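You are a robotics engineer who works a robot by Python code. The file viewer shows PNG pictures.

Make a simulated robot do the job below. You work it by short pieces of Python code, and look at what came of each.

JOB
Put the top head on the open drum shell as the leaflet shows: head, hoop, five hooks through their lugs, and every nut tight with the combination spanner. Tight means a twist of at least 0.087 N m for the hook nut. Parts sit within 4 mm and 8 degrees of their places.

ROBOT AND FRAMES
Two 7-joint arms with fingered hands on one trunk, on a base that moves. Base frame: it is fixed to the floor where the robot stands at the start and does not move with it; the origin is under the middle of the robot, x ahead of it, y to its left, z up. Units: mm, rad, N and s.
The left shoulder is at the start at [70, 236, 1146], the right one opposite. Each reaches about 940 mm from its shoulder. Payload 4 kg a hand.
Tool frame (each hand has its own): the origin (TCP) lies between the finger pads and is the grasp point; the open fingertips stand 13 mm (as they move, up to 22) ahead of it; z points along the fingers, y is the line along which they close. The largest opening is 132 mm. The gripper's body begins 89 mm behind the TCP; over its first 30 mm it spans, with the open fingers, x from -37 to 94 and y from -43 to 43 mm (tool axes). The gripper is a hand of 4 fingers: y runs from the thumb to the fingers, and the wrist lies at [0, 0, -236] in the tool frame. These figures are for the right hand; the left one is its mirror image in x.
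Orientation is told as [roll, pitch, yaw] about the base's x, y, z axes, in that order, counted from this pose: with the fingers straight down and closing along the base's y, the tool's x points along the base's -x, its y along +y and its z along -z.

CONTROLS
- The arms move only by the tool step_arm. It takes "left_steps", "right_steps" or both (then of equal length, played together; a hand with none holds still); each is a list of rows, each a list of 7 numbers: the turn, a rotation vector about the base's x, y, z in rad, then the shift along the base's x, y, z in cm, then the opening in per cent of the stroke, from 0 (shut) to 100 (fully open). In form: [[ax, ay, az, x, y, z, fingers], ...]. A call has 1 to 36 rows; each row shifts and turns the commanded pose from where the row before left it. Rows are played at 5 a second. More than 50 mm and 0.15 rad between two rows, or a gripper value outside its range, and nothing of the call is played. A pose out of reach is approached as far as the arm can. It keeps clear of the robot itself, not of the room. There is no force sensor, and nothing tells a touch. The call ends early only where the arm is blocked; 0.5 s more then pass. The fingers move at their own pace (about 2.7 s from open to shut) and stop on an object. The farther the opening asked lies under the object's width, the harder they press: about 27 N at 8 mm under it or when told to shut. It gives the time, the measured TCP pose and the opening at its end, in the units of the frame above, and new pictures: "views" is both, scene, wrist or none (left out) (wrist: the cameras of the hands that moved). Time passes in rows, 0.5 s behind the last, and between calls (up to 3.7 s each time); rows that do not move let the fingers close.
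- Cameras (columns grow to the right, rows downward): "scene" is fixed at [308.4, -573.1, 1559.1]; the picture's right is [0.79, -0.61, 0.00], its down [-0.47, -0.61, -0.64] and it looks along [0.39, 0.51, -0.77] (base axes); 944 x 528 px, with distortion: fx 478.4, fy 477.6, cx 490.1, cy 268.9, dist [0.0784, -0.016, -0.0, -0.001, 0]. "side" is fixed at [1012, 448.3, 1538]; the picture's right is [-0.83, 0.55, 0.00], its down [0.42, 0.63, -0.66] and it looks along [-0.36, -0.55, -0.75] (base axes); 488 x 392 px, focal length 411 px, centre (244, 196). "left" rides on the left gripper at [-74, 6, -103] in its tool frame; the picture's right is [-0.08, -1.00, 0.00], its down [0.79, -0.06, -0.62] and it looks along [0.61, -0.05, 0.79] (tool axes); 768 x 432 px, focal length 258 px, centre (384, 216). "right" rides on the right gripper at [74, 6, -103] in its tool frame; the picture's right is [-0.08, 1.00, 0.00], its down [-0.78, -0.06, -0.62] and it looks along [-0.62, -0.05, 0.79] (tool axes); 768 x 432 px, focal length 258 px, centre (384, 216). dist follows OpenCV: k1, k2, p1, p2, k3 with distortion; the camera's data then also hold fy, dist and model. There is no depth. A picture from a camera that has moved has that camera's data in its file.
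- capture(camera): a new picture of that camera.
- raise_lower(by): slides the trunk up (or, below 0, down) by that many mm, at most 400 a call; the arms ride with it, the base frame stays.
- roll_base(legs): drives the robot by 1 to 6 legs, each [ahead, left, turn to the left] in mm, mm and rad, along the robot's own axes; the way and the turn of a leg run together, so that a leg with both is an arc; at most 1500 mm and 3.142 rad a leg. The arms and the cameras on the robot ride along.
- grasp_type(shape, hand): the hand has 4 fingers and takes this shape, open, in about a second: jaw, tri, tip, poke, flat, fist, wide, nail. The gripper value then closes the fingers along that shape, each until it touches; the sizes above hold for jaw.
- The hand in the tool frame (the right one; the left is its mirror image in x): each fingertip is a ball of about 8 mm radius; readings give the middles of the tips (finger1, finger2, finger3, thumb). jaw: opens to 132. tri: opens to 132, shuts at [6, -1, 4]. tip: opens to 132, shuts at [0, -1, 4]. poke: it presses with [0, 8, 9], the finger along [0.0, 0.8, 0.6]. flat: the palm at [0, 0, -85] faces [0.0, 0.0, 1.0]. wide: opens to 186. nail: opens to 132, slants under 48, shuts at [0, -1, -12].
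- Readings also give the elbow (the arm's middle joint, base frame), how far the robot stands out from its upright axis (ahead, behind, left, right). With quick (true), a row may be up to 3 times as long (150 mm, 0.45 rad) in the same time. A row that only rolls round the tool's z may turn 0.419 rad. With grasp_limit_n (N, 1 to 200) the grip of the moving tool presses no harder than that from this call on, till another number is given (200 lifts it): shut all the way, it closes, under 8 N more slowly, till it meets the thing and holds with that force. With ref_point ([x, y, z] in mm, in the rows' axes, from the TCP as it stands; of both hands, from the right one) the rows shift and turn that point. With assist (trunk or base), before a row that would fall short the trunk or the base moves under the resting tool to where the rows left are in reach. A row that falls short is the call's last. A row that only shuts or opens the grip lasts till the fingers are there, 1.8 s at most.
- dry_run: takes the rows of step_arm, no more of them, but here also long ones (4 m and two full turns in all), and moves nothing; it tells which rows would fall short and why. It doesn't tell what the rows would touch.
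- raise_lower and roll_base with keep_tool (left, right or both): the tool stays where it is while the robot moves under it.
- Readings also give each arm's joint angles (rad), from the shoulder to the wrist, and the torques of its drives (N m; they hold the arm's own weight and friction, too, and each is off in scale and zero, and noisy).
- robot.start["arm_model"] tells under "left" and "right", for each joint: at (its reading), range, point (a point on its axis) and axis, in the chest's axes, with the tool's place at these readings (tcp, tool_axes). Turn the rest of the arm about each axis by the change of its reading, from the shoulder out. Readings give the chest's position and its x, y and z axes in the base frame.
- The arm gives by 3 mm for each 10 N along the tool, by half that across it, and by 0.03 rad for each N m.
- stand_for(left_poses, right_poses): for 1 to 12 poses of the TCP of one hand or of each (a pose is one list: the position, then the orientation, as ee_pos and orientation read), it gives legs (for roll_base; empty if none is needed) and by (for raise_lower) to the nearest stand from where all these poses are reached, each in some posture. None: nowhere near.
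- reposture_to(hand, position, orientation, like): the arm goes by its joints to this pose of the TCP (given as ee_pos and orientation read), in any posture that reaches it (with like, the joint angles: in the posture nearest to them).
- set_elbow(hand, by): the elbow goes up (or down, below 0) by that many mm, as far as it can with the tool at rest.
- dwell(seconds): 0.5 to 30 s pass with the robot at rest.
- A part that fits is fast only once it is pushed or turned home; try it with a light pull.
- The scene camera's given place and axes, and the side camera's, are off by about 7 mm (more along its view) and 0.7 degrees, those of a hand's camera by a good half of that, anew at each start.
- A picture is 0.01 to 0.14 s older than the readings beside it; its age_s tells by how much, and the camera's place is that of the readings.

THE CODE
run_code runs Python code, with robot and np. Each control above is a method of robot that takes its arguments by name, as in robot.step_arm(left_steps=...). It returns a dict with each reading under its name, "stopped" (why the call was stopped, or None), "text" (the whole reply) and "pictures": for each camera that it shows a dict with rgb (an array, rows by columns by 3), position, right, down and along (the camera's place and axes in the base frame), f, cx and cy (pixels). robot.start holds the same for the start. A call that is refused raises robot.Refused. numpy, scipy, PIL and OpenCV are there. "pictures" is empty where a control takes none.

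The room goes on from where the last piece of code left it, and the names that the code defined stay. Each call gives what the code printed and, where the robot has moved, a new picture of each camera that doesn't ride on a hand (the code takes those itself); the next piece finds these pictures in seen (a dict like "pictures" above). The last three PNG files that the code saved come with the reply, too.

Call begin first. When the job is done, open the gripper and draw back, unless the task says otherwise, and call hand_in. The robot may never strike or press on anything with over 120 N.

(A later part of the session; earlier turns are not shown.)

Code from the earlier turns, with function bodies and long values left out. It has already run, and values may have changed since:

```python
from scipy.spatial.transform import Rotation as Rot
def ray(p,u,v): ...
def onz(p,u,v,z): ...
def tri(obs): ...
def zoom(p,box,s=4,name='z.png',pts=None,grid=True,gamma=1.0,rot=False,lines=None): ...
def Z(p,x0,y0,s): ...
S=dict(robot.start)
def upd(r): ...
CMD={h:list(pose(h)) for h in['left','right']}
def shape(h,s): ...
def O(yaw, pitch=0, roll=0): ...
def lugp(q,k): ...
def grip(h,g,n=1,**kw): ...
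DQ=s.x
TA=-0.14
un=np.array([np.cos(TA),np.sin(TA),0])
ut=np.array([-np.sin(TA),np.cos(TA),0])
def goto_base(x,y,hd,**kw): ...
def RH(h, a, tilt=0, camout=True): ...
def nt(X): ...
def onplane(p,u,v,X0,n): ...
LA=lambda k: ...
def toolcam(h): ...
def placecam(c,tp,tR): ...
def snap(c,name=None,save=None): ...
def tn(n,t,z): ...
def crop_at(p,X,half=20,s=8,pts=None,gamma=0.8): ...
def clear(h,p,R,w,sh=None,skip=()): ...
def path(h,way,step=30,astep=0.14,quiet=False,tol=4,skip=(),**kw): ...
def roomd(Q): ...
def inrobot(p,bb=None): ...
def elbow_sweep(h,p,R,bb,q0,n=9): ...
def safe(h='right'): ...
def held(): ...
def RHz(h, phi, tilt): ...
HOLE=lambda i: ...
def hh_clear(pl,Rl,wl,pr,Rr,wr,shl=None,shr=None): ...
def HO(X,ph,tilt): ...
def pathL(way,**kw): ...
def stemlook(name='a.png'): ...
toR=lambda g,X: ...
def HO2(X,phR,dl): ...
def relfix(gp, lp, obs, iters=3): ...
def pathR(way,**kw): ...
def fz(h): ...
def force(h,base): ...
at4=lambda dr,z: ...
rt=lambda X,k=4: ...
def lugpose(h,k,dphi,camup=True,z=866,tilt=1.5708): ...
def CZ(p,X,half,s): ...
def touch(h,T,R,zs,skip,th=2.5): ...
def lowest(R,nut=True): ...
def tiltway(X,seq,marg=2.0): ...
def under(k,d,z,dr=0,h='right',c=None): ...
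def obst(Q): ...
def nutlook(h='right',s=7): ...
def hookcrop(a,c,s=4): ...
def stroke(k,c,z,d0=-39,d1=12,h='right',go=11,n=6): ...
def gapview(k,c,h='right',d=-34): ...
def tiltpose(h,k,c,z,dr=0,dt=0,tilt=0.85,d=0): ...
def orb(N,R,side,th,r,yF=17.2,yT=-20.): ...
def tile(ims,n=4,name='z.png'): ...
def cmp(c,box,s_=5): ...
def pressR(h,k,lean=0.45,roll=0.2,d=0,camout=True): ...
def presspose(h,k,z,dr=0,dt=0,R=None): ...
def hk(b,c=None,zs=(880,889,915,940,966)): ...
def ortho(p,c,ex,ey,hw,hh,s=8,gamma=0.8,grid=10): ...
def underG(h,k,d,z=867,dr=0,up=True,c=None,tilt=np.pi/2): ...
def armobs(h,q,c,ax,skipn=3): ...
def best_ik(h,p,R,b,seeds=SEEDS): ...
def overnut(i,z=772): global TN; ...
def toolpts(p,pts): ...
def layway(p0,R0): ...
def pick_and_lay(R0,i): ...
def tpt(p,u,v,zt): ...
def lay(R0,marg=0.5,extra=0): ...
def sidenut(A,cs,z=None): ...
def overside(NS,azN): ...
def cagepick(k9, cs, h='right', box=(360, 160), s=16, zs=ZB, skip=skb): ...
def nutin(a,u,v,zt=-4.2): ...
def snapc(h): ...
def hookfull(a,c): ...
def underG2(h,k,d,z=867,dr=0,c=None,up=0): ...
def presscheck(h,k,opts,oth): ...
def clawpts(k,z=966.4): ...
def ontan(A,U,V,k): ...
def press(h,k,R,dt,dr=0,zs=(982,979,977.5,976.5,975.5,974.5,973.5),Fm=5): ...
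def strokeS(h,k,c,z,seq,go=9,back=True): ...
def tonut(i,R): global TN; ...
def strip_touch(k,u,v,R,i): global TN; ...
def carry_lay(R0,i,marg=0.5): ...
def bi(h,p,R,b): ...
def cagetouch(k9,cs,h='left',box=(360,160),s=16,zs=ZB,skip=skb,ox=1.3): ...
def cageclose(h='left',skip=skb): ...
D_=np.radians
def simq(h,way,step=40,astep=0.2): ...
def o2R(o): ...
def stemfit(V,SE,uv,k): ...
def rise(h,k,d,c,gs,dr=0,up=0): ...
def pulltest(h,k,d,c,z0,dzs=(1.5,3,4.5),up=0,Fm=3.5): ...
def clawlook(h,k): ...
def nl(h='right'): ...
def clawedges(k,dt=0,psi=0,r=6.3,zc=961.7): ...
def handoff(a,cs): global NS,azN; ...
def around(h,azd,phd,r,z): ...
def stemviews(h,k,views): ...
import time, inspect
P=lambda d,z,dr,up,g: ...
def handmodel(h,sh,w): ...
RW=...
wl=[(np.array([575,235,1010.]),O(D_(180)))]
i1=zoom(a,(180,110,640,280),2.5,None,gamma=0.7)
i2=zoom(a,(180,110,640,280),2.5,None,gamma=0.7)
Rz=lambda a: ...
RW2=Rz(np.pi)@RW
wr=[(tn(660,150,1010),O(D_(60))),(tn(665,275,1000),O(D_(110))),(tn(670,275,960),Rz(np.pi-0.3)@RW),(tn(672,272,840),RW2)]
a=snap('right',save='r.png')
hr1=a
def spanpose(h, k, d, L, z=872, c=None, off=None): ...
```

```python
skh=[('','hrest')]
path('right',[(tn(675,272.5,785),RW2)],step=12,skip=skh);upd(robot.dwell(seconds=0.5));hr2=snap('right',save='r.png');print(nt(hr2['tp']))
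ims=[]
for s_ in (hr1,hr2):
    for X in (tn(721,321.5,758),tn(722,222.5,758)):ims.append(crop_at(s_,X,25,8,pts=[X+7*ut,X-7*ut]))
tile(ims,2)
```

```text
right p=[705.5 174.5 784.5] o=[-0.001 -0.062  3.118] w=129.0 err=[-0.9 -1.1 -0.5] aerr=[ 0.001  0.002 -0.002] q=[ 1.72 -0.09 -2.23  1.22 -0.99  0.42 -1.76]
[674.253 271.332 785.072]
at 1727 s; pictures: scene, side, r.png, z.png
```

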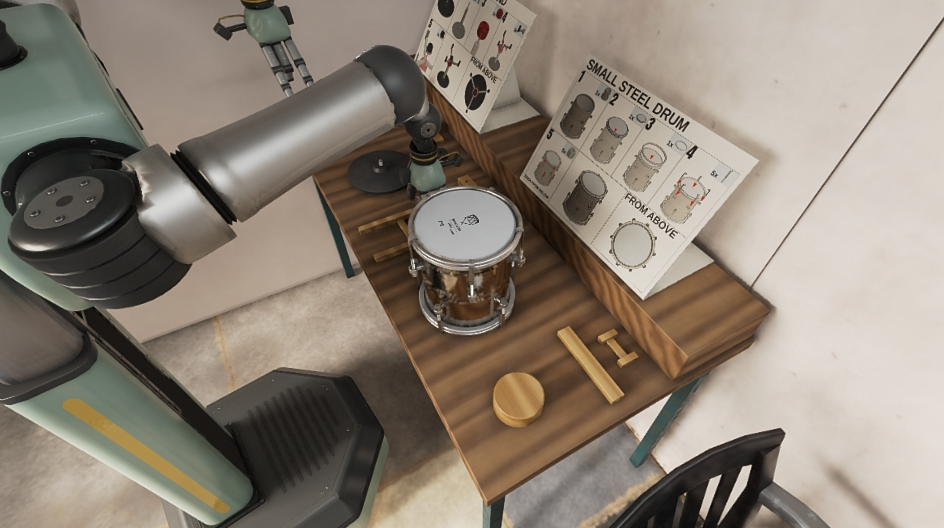

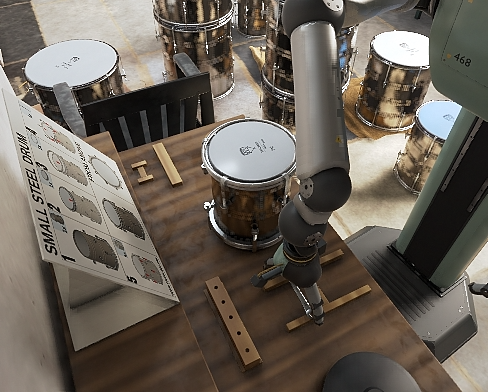

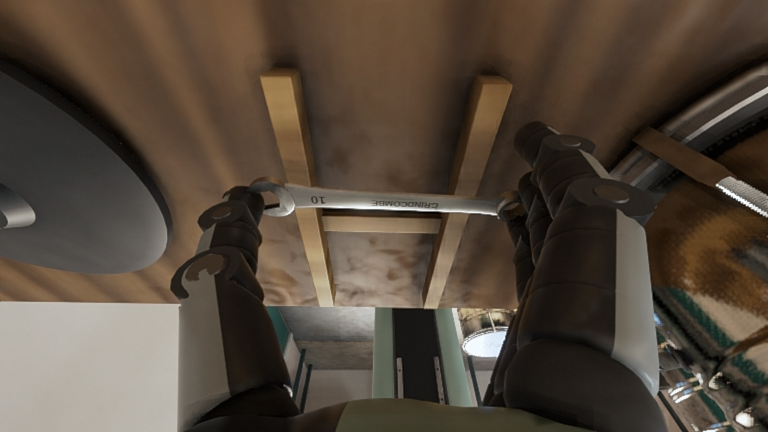

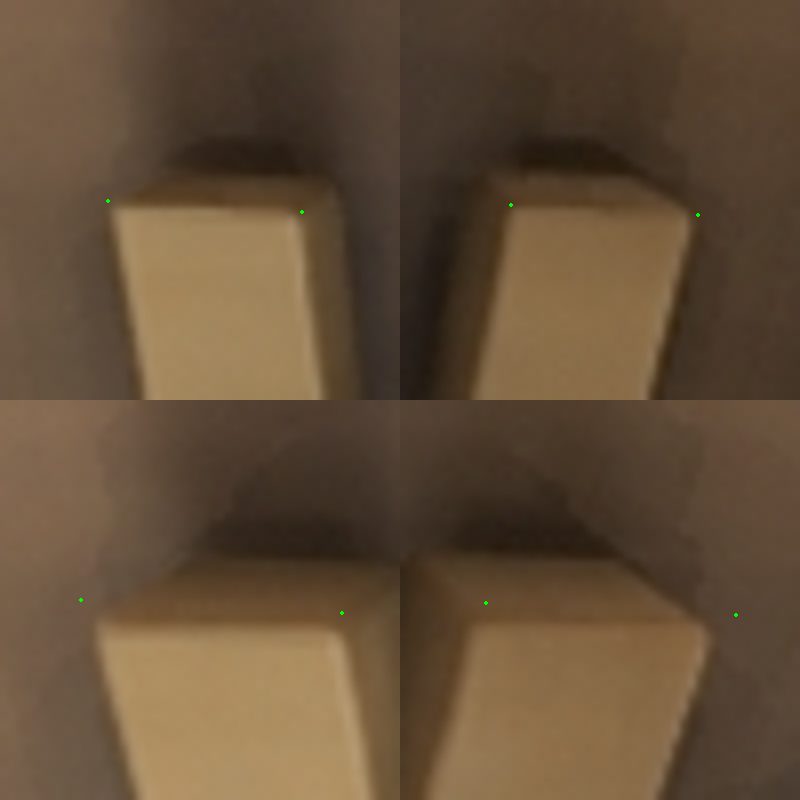

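```python
XL,XR=tn(721,321.5,758),tn(722,222.5,758)
for X,a_,b_ in ((XL,(112,207),(97,226)),(XL,(299,212),(344,230)),(XR,(111,206),(72,226)),(XR,(293,211),(310,228))):
    Y,e=tri([CZ(hr1,X,25,8)(*a_),CZ(hr2,X,25,8)(*b_)]);print(np.round(nt(Y),1),e)
for z in (758,755,752):
    print(z,[np.round(nt(onz(*CZ(hr2,X,25,8)(*b_),z)),1) for X,b_ in((XL,(97,226)),(XL,(344,230)),(XR,(72,226)),(XR,(310,228)))])
```

```text
[720.6 327.5 759.8] [array([0.6, 0.7]), array([-0.9, -0.9])]
[721.3 313.6 761.8] [array([0.5, 0.5]), array([-0.7, -0.6])]
[721.9 230.6 760.9] [array([-0.8,  0.8]), array([ 1.2, -1. ])]
[721.7 216.2 757.7] [array([-0.8,  1. ]), array([ 1.2, -1.2])]
758 [array([719.8, 328. , 758. ]), array([720.1, 314.6, 758. ]), array([720.8, 229.9, 758. ]), array([721.3, 216.7, 758. ])]
755 [array([719. , 329.2, 755. ]), array([719.4, 315.5, 755. ]), array([720.1, 228.8, 755. ]), array([720.5, 215.3, 755. ])]
752 [array([718.2, 330.5, 752. ]), array([718.6, 316.5, 752. ]), array([719.3, 227.7, 752. ]), array([719.8, 213.8, 752. ])]
at 1727 s; pictures: none, as the robot has not moved
```

```python
def lowerto(h,X,R,zs,Fm=2.5,skip=(),box=(180,110,640,280),s=1.5):
    base=None;ims=[]
    for z in zs:
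        path(h,[(np.r_[X[:2],z],R)],step=4,quiet=True,skip=skip,tol=0.5);a=snap(h)
        if base is None:base=fz(h)[1]
        F=force(h,base);print(z,F,np.round(a['tp']-CMD[h][0],1),S[h+'_grip_width']);ims.append(zoom(a,box,s,None,gamma=0.7))
        if F[2]>Fm:break
    tile(ims,2);return a,z
a,z=lowerto('right',tn(675,272,0),RW2,(773,769,766.5,765,763.5,762,760.5),skip=skh)
```

```text
773 [-0. -0. -0.] [-0.1 -1.   0.3] 129.0
769 [ 0.9  0.8 -2.8] [ 0.3 -1.6  0.9] 129.0
766.5 [ 0.6  0.2 -1.1] [ 0.6 -1.4  0.3] 129.0
765 [-0.  -0.7  0.2] [-0.6 -1.   0.9] 129.0
763.5 [ 1.1  0.1 -0.2] [ 1.  -1.4 -0. ] 129.0
762 [2.7 0.7 1.5] [ 0.  -1.2  0.7] 129.0
760.5 [2.6 0.3 3. ] [ 0.1 -1.2  1.7] 129.0
at 1732 s; pictures: scene, side, z.png
```

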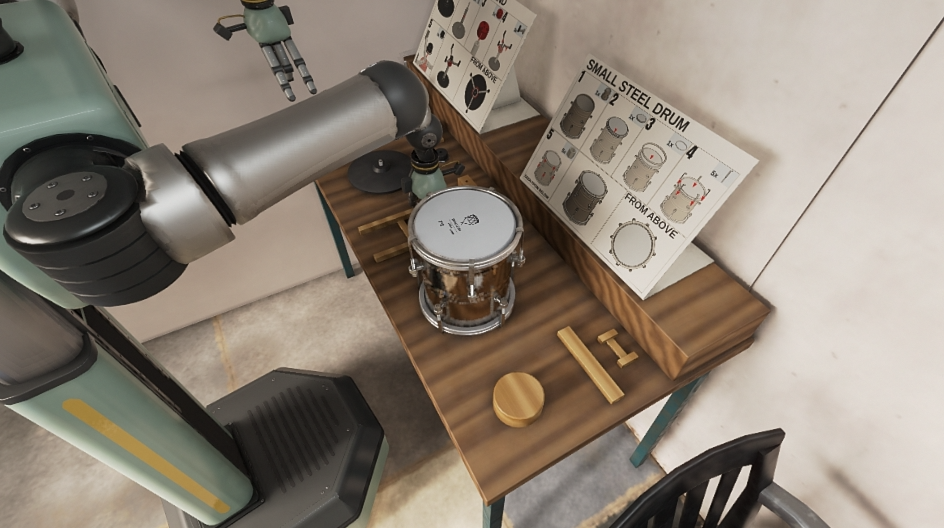

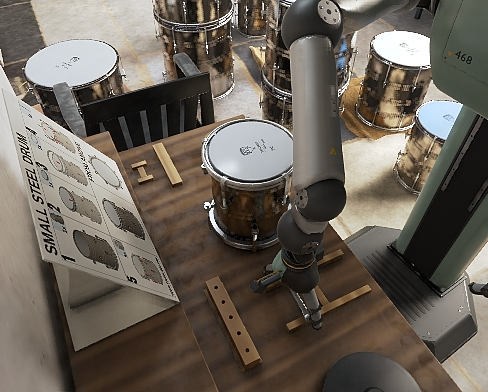

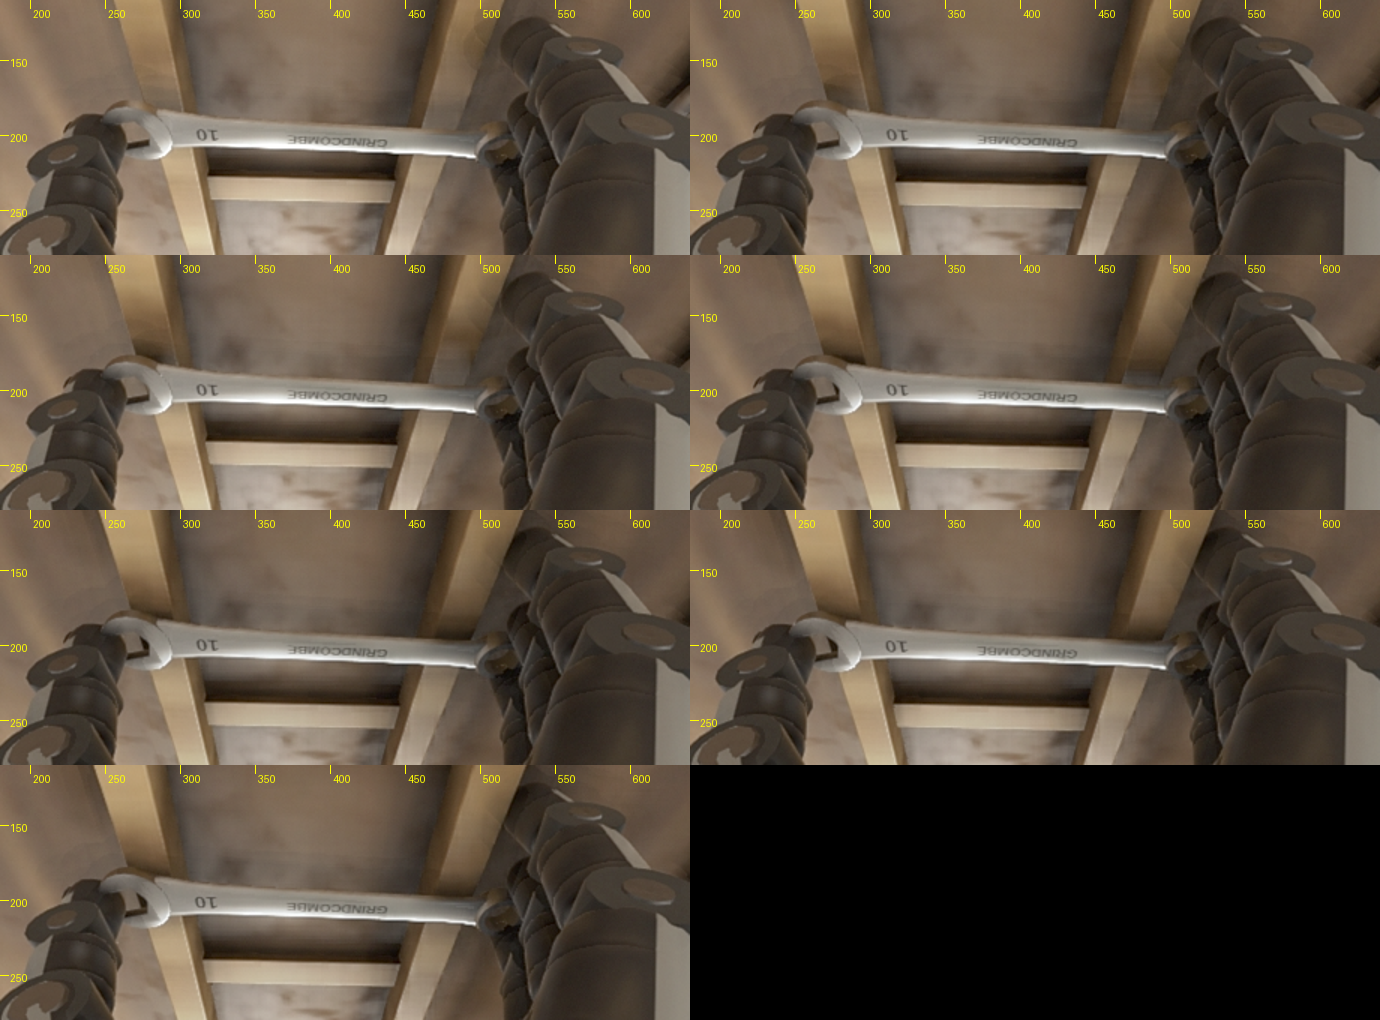

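```python
path('right',[(tn(675,272,762),RW2)],step=3,quiet=True,skip=skh)
grip('right',74,2);grip('right',84,3);a=snap('right');i1=zoom(a,(180,110,640,280),2.5,None,gamma=0.7)
path('right',[(tn(675,272,800),RW2)],step=8,quiet=True,skip=skh);upd(robot.dwell(seconds=0.5));a=snap('right')
tile([i1,ortho(a,tn(675,271,761),-ut,un,90,30,s=6.4)],1)
```

```text
at 1737 s; pictures: scene, side, z.png
```

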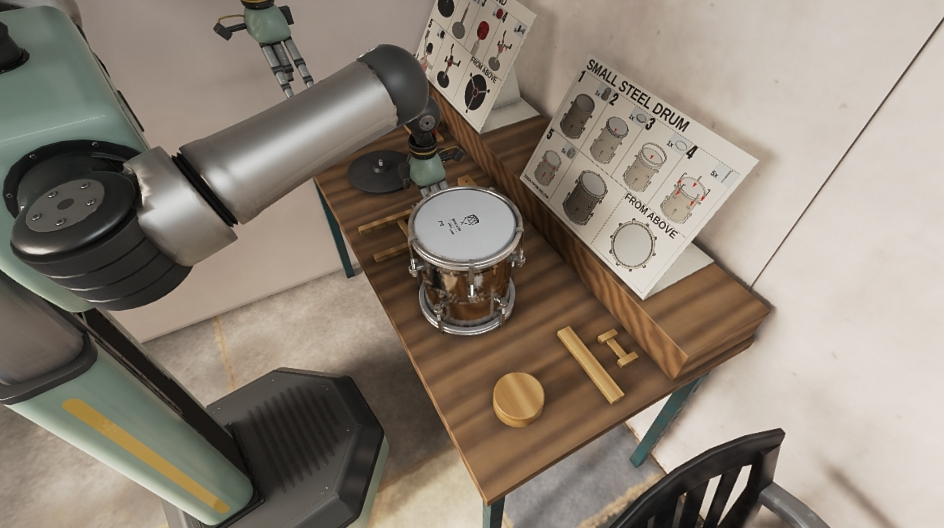

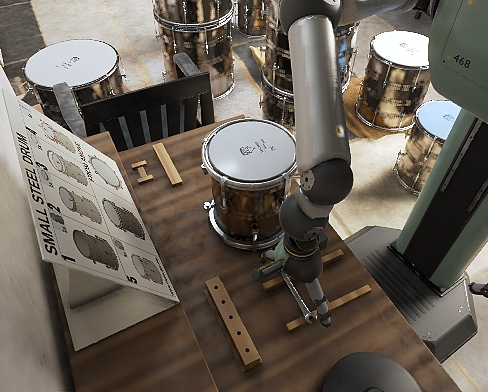

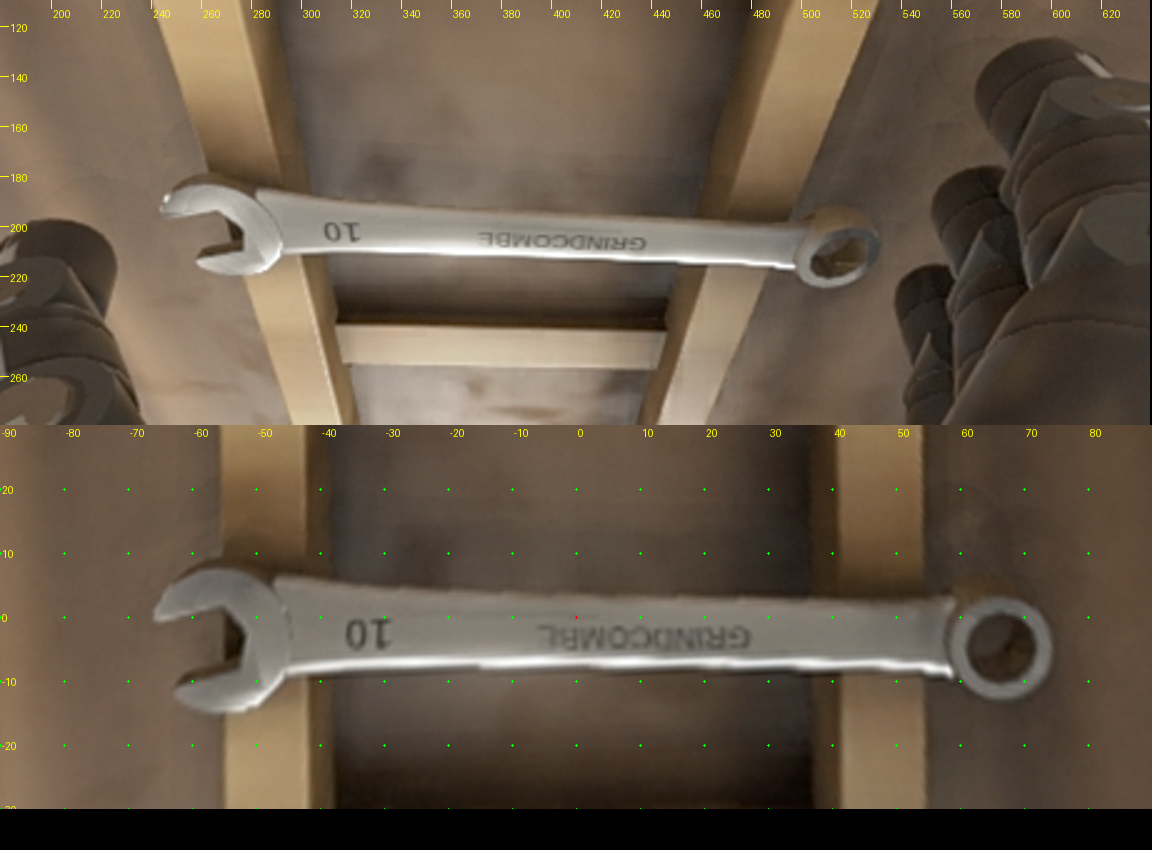

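```python
path('right',[(tn(675,272,830),RW2)],step=15,quiet=True)
shape('right','jaw')
for g in (22,15,10,7,0,20):
    grip('right',g,4,grasp_limit_n=200);print(g,S['right_grip_width'],S['right_fingertips'])
RJ=O(TA+np.pi/2)
wr=[(tn(672.5,265,830),RJ),(tn(672.5,265,785),RJ)];print(simq('right',wr));pathR(wr,step=15,astep=0.13,skip=skh)
upd(robot.dwell(seconds=0.5));a=snap('right',save='r.png');print(nt(a['tp']))
ortho(a,tn(675,271,761),-ut,un,90,30,s=6.4).save('z.png')
```

```text
22 29.0 [[23.1, 21.9, 4.9], [-0.2, 22.1, 4.6], [-22.9, 22.3, 5.1], [-0.6, -22.6, 3.4]]
15 19.3 [[22.9, 18.7, 4.6], [0.2, 18.3, 4.8], [-23.4, 17.2, 5.7], [0.2, -19.2, 4.0]]
10 13.1 [[22.2, 14.5, 6.9], [-0.3, 14.8, 5.8], [-23.2, 13.7, 4.4], [0.0, -16.5, 4.0]]
7 9.6 [[23.6, 12.1, 4.5], [0.8, 13.0, 5.4], [-23.3, 13.6, 5.5], [0.5, -12.0, 2.9]]
0 0.2 [[23.2, -8.0, -0.3], [-0.7, 11.0, 7.1], [-22.3, -7.8, -0.3], [-0.3, 1.0, 0.0]]
20 27.1 [[23.3, 20.8, 4.4], [0.2, 20.6, 4.5], [-22.6, 21.2, 5.4], [0.3, -23.0, 3.0]]
((0.34, 5, 1), (82, 'lug4', 24), array([ 1.68, -0.03, -2.12,  1.28, -1.06,  0.26, -0.09]))
hand-hand (171.1, 'sparetip', 'box')
right p=[703.8 166.3 785.9] o=[ 0.001 -0.001  1.432] w=27.1 err=[ 0.9 -2.3  0.9] aerr=[0.001 0.001 0.001] q=[ 1.6   0.02 -1.97  1.26 -1.2   0.15 -0.18]
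[673.917 263.829 785.985]
at 1753 s; pictures: scene, side, r.png, z.png
```

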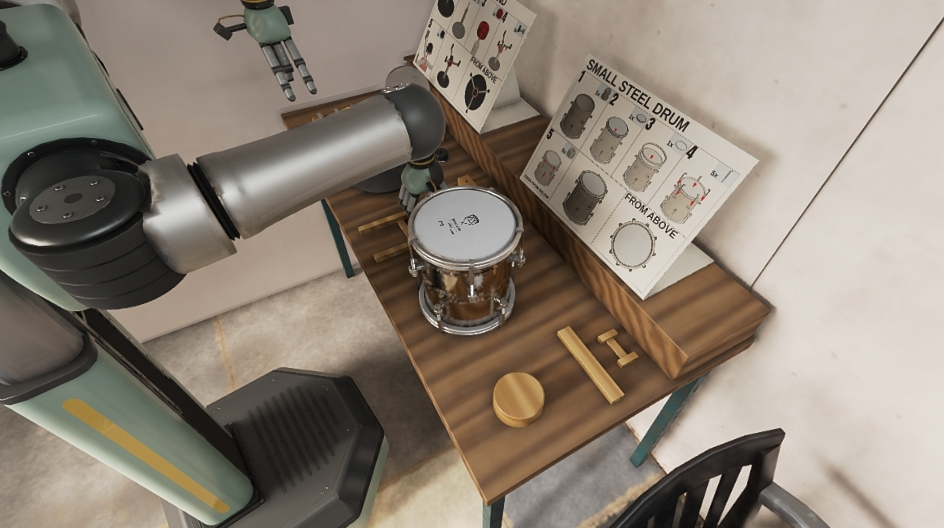

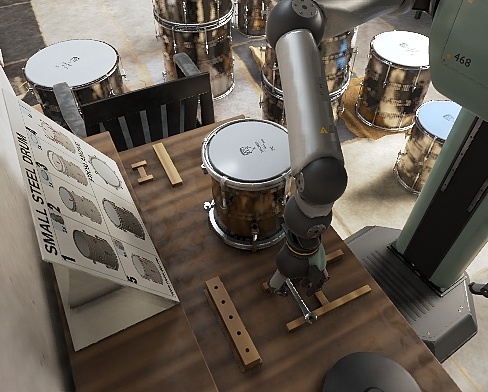

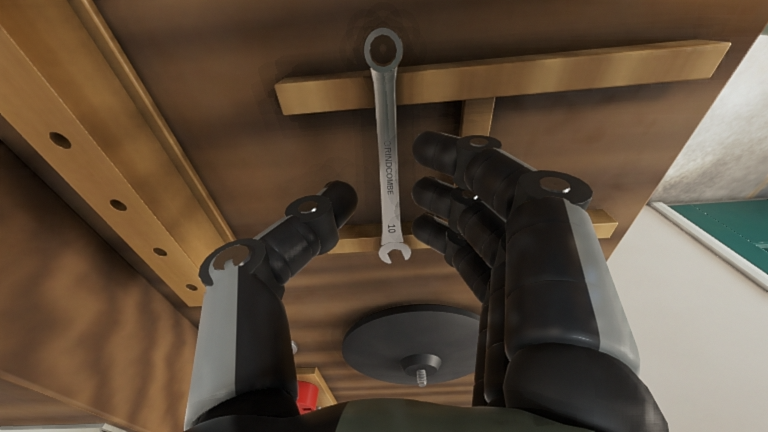

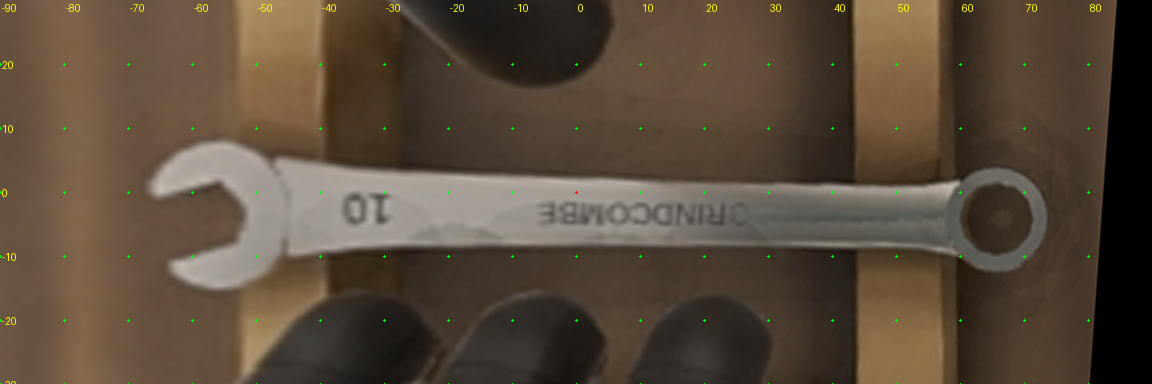

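```python
RJ=O(TA+np.pi/2-D_(0.5))
path('right',[(tn(671,264.5,772),RJ),(tn(671,264.5,763.5),RJ)],step=5,skip=skh,tol=2);upd(robot.dwell(seconds=0.5));a=snap('right');print(nt(a['tp']))
JB=(300,20,480,300);ims=[zoom(a,JB,2.5,None,gamma=0.7)]
grip('right',11,3,grasp_limit_n=10);a=snap('right');ims.append(zoom(a,JB,2.5,None,gamma=0.7))
grip('right',0,4,grasp_limit_n=10);a=snap('right');ims.append(zoom(a,JB,2.5,None,gamma=0.7));print(S['right_grip_width'],S['right_fingertips']);tile(ims,3)
```

```text
clr (9.5, 'thumbtip', 'table', 4)
right p=[700.9 166.5 762.9] o=[ 0.003 -0.001  1.425] w=27.1 err=[-0.4 -1.8 -0.6] aerr=[0.001 0.003 0.003] q=[ 1.56  0.01 -1.98  1.23 -1.17  0.12 -0.18]
[671.117 262.97  762.92 ]
7.0 [[22.8, 11.4, 5.9], [-1.3, 11.3, 4.5], [-23.1, 11.1, 5.5], [0.2, -13.7, 2.5]]
at 1758 s; pictures: scene, side, z.png
```

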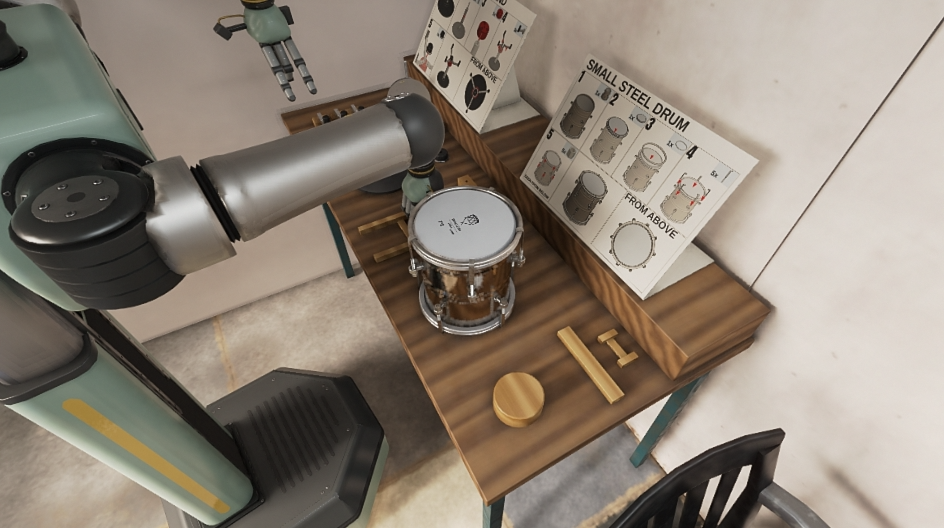

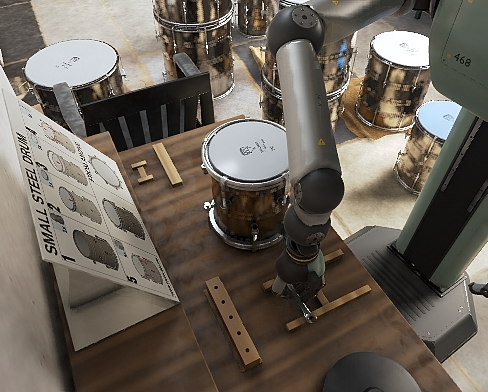

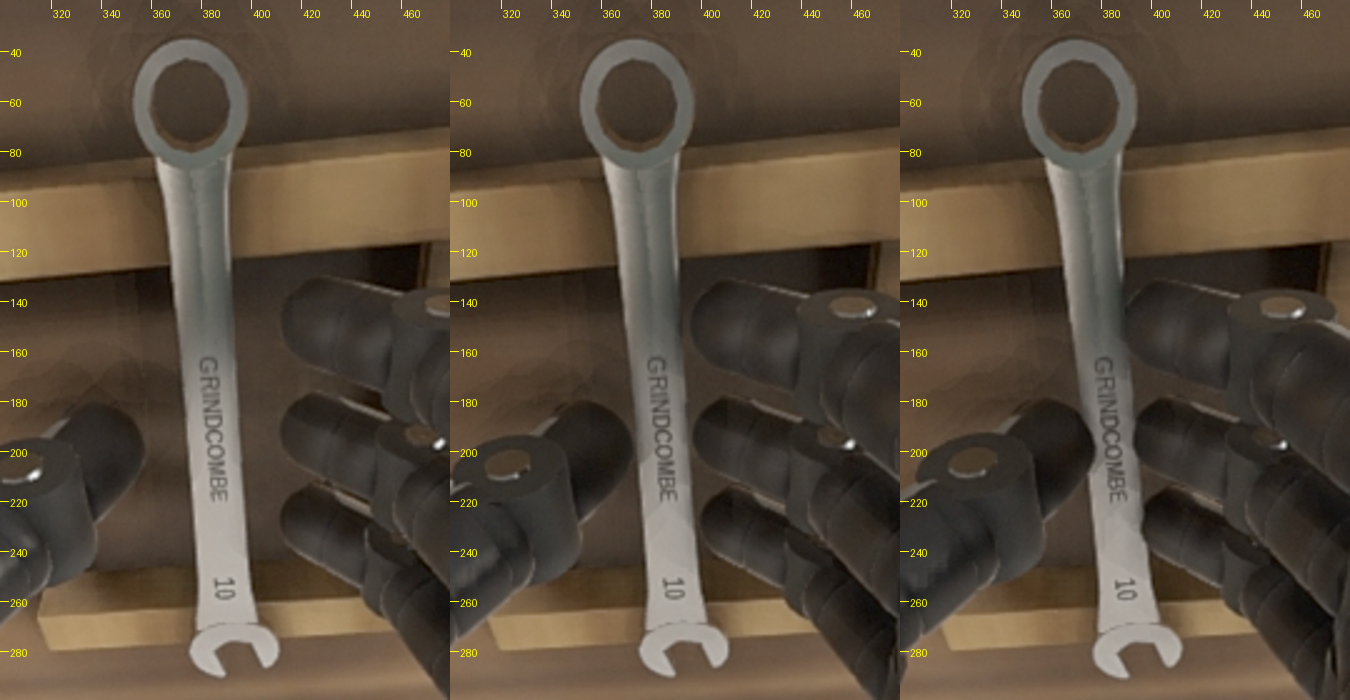

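```python
ims=[]
path('right',[(tn(671,264.5,769.5),RJ)],step=2,skip=skh,tol=2,quiet=True);a=snap('right');ims.append(zoom(a,JB,2.5,None,gamma=0.7));print(S['right_grip_width'])
upd(robot.dwell(seconds=3));a=snap('right');ims.append(zoom(a,JB,2.5,None,gamma=0.7));print(S['right_grip_width'])
path('right',[(tn(671,283.5,769.5),RJ)],step=5,skip=skh,tol=2,quiet=True);a=snap('right');ims.append(zoom(a,JB,2.5,None,gamma=0.7));print(S['right_grip_width'],nt(a['tp']));tile(ims,3)
```

```text
6.3
6.3
6.3 [672.273 282.318 768.809]
at 1763 s; pictures: scene, side, z.png
```

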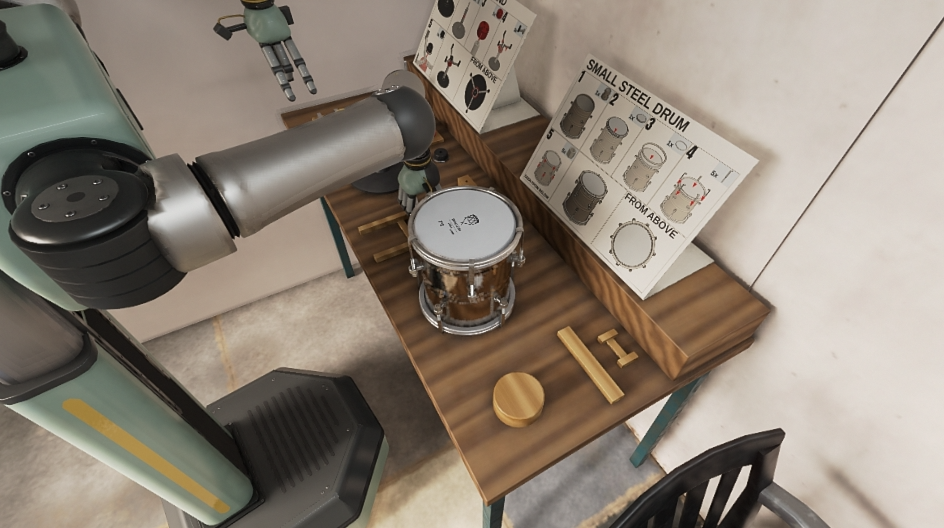

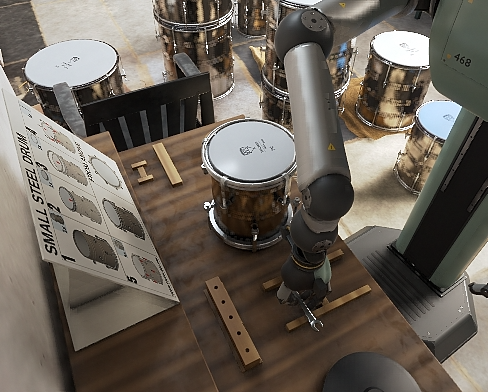

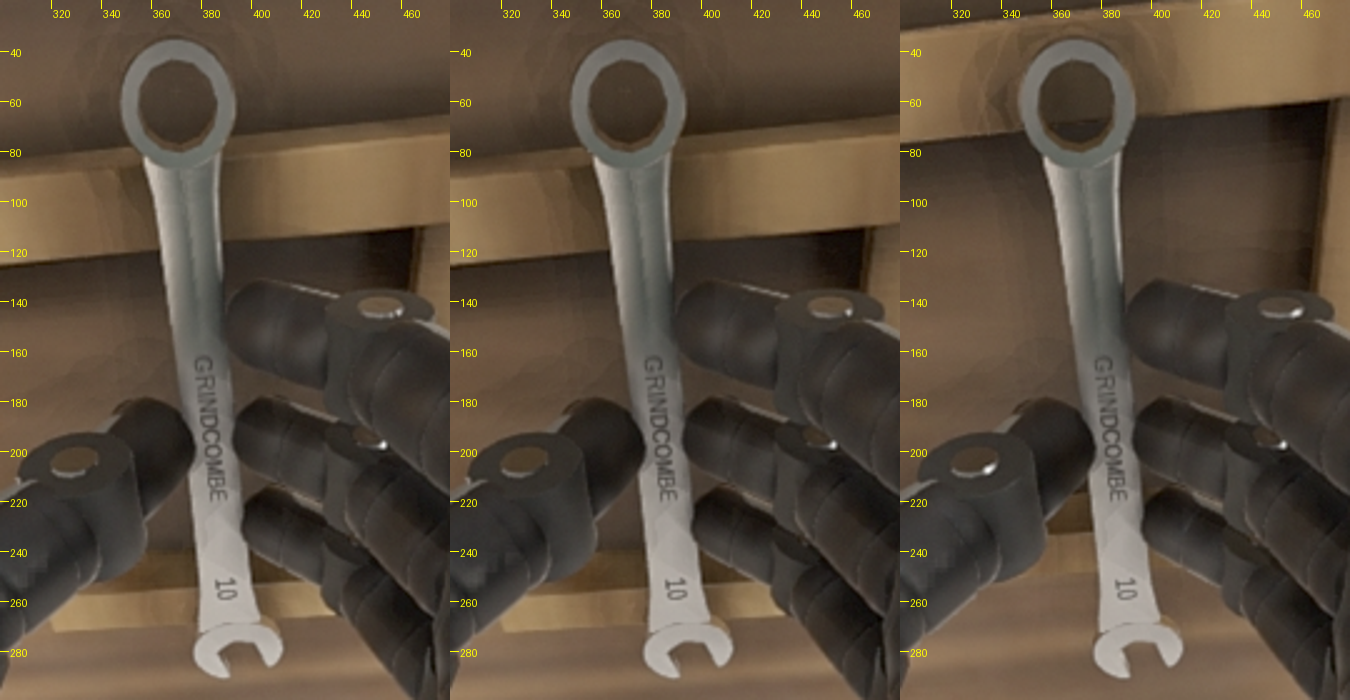

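```python
ims=[]
path('right',[(tn(671,283.5,764.6),RJ)],step=2,skip=skh,tol=2,quiet=True);a=snap('right');ims.append(zoom(a,JB,2.5,None,gamma=0.7))
grip('right',10,2);grip('right',20,3);a=snap('right');ims.append(zoom(a,JB,2.5,None,gamma=0.7))
ROLL=D_(5.5)
RJ2=RJ@Rot.from_euler('x',-ROLL).as_matrix();print('thumb z',(RJ2@np.array([0,-13.7,3]))[2],'finger z',(RJ2@np.array([0,11.3,5.3]))[2])
path('right',[(tn(671,264.5,765),RJ2)],step=5,astep=0.04,skip=skh,tol=2);upd(robot.dwell(seconds=0.5));a=snap('right');ims.append(zoom(a,JB,2.5,None,gamma=0.7));print(nt(a['tp']));tile(ims,3)
ortho(a,tn(675,291,761.5),-ut,un,90,30,s=6.4).save('y.png')
```

```text
thumb z -4.299275404628605 finger z -4.192542847867517
clr (8.9, 'thumbtip', 'table', 3)
right p=[701.4 165.7 764.7] o=[ 0.094 -0.002  1.423] w=25.1 err=[ 0.1 -2.6 -0.3] aerr=[ 0.002 -0.002  0.001] q=[ 1.55 -0.02 -1.99  1.11 -1.21  0.25 -0.26]
[671.471 262.886 765.318]
at 1768 s; pictures: scene, side, z.png, y.png
```

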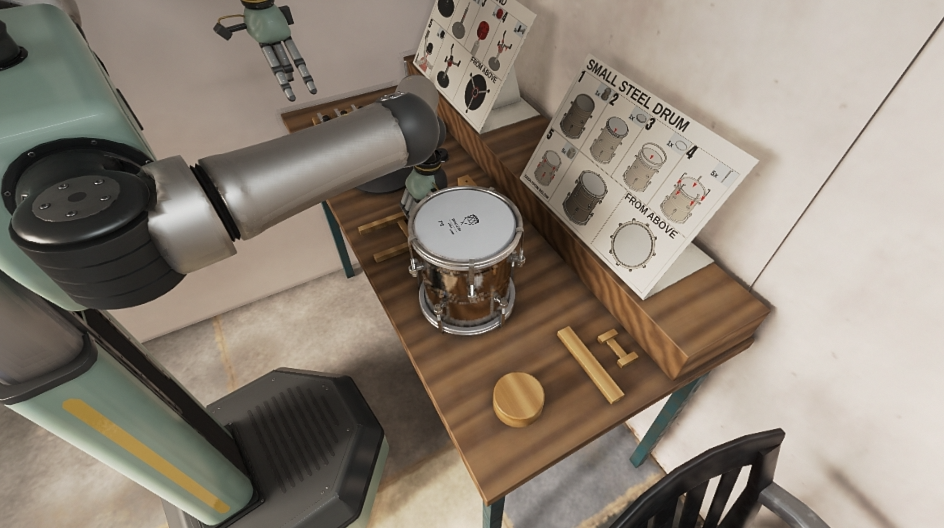

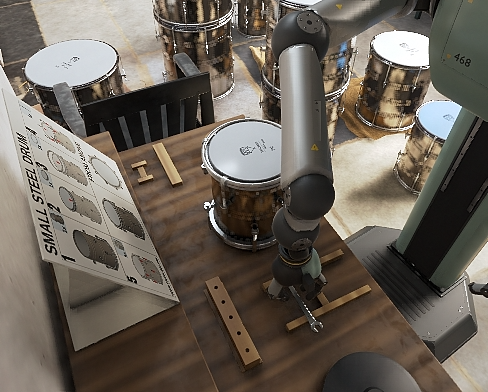

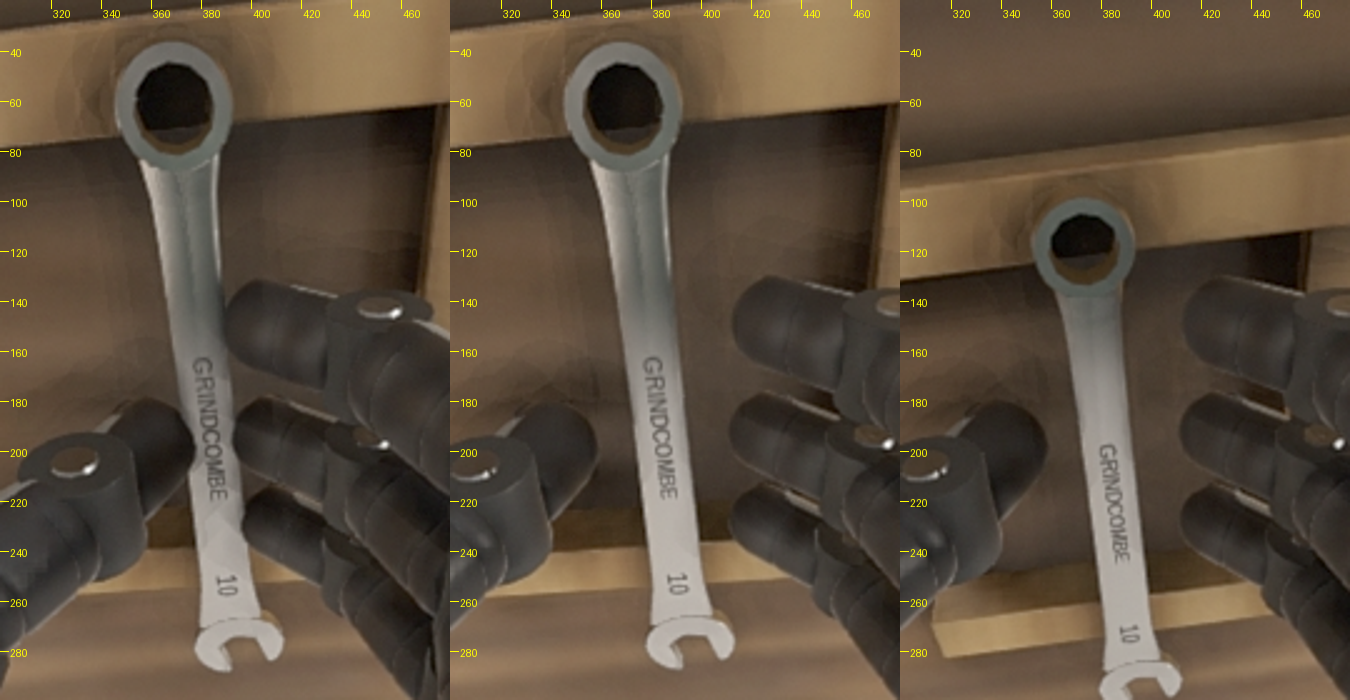

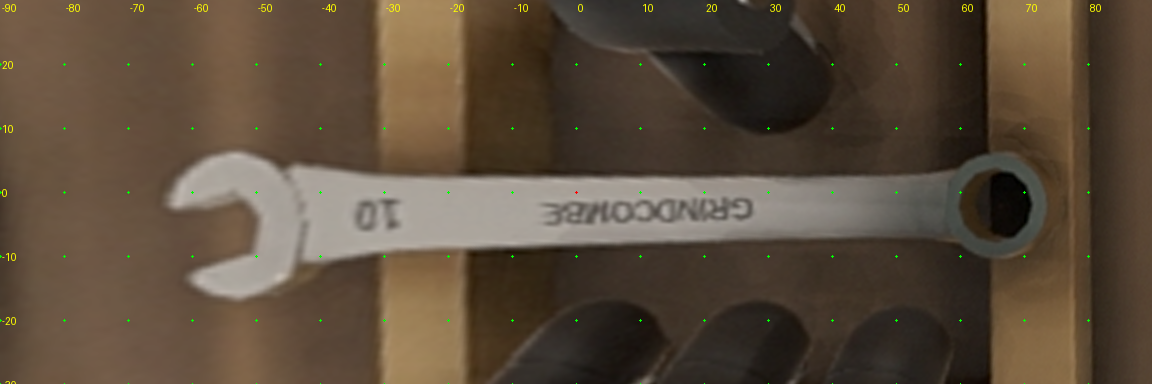

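```python
JB=(320,80,460,320);spA=snap('right');ims=[zoom(spA,JB,3,None,gamma=0.7)]
grip('right',11,3,grasp_limit_n=14)
grip('right',0,4,grasp_limit_n=14);a=snap('right');ims.append(zoom(a,JB,3,None,gamma=0.7));print(S['right_grip_width'],S['right_fingertips'])
path('right',[(tn(671,264.5,772),RJ2)],step=2,skip=skh,tol=2,quiet=True);upd(robot.dwell(seconds=1));spB=snap('right');ims.append(zoom(spB,JB,3,None,gamma=0.7));print(S['right_grip_width'],S['right_fingertips']);tile(ims,3)
```

```text
5.5 [[22.8, 12.3, 5.4], [-0.7, 10.9, 6.1], [-23.1, 10.7, 4.5], [-0.3, -11.7, 4.1]]
5.5 [[22.8, 12.3, 5.4], [-0.7, 10.9, 6.1], [-23.1, 10.7, 4.5], [-0.3, -11.7, 4.1]]
at 1773 s; pictures: scene, side, z.png
```

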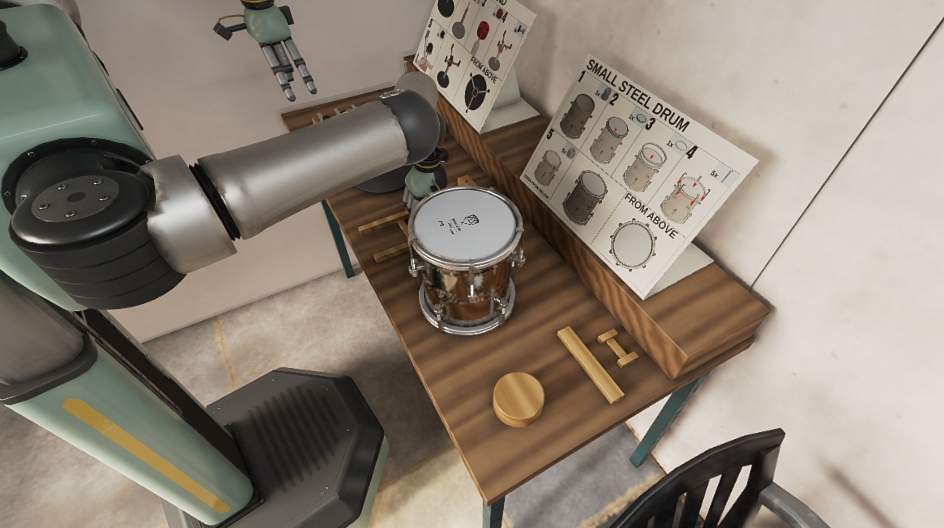

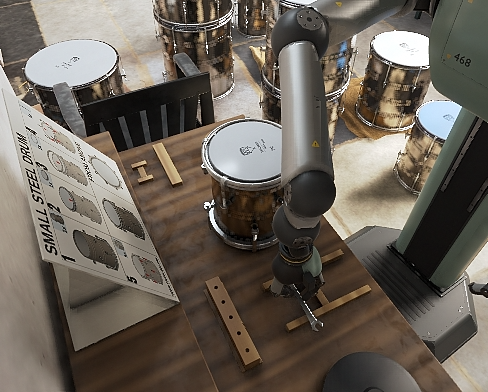

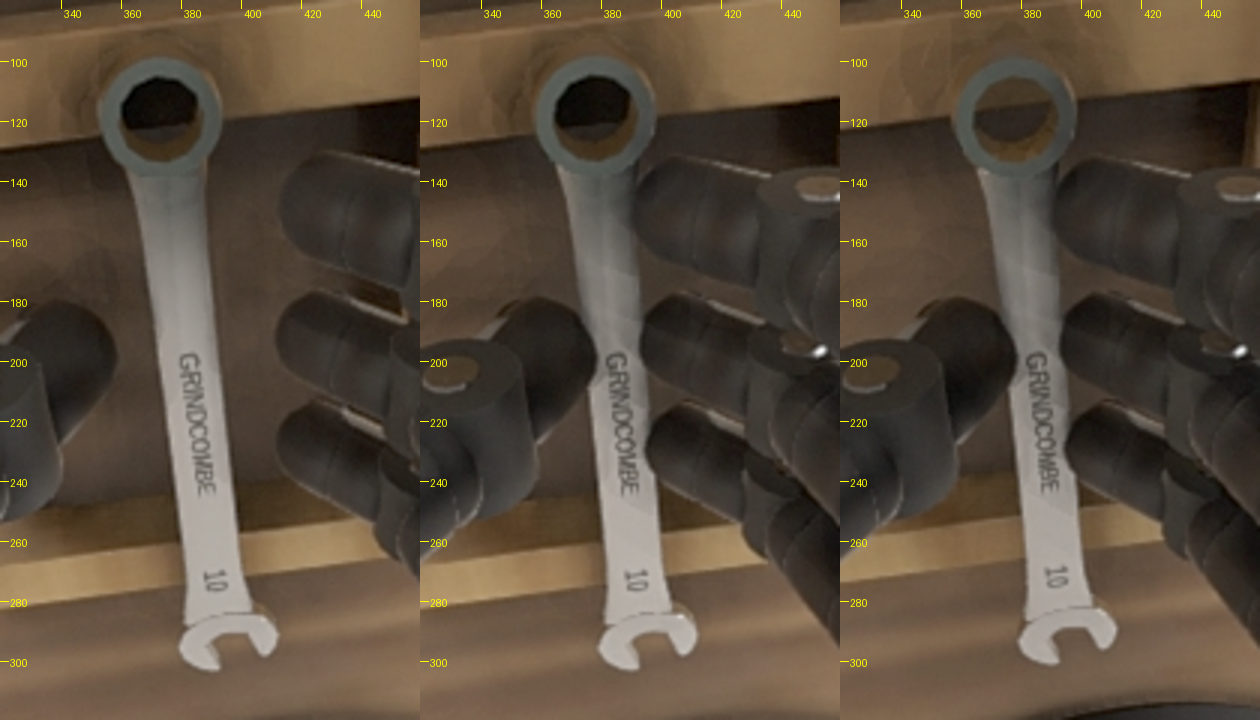

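```python
ims=[]
for s_ in (spA,spB):ims.append(zoom(s_,(372,272,420,310),13,None,gamma=0.9))
for s_ in (spA,spB):ims.append(zoom(s_,(350,94,398,142),13,None,gamma=0.6))
tile(ims,2)
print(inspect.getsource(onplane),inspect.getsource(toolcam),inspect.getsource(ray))
```

```text
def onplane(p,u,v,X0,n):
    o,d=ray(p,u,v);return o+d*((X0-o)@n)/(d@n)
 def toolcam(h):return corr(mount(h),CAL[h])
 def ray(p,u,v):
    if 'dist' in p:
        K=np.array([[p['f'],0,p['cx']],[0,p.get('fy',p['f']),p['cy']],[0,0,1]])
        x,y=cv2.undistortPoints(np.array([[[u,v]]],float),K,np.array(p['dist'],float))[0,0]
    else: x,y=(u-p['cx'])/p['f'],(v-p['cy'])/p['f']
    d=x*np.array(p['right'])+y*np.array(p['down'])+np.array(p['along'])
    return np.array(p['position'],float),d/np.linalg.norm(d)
at 1773 s; pictures: z.png
```

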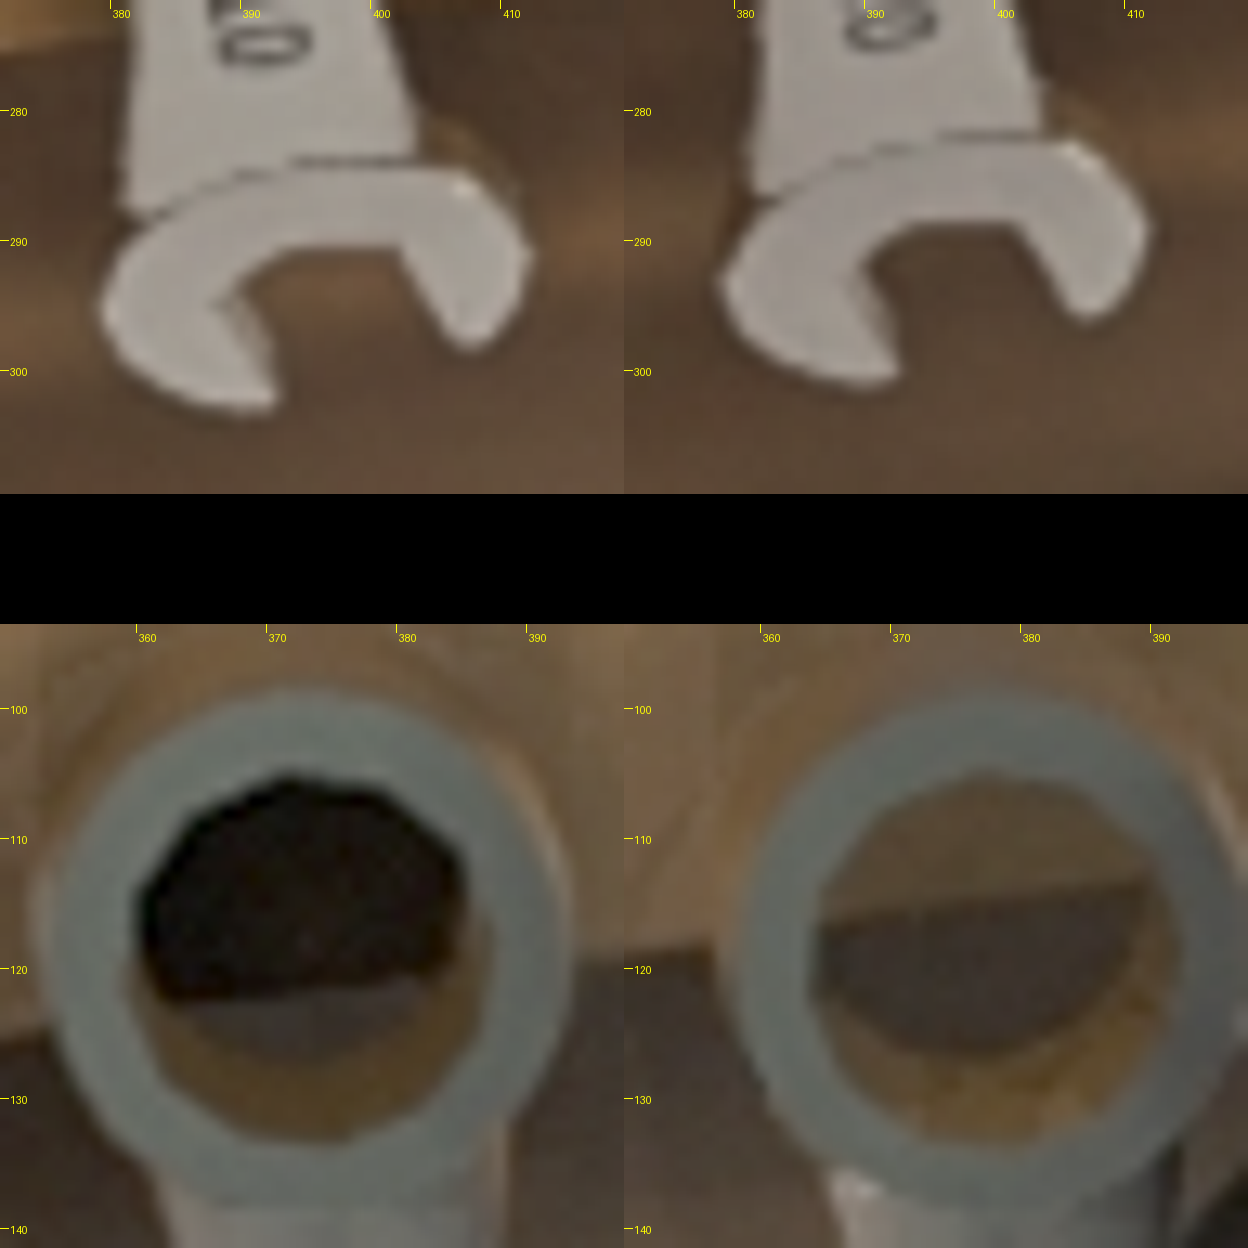

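```python
zb=Z(spB,372,272,13)
def spfit(a,ztop,cl,cr,tl,tr,ring,zring,Rlevel):
    pass
# B picture placed at A's hand pose (same camera mount)
pB=placecam(toolcam('right'),spA['tp'],spA['tR']);pB['rgb']=spB['rgb'];zb=Z(pB,372,272,13)
f=lambda U,V,z=759.1:onz(*zb(U-624,V),z)
cl,cr,tl,tr=f(846,283),f(1020,226),f(900,374),f(1072,315)
print([np.round(nt(x),1) for x in(cl,cr,tl,tr)],np.linalg.norm(cl-cr))
ring=onz(*Z(pB,350,94,13)(996-624,958-624),764.9);print(nt(ring))
md=(tl-cl)+(tr-cr);md/=np.linalg.norm(md);cN=(cl+cr)/2+2.9*md;hd=cN-ring
print('len',np.linalg.norm(hd),'handle az',np.degrees(np.arctan2(hd[1],hd[0])),'mouth az',np.degrees(np.arctan2(md[1],md[0])),'corner line',np.degrees(np.arctan2(*(cl-cr)[1::-1])))
cT=spA['tR'].T@(cN-[0,0,2.3]-spA['tp']);print(cT,spA['tR'].T@(ring-[0,0,3.5]-spA['tp']))
ortho(pB,cN,-ut,un,25,20,s=16,grid=5).save('z.png')
```

```text
[array([674.7, 346. , 759.1]), array([665.1, 343. , 759.1]), array([672.2, 355. , 759.1]), array([662.5, 351.6, 759.1])] 10.045990035946097
[671.102 224.336 764.9  ]
len 123.11784548053703 handle az 82.91819317221807 mouth az 97.77555946873278 corner line 9.777627802702968
[-84.386   2.152   8.858] [38.556 -0.271  3.866]
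at 1773 s; pictures: z.png
```

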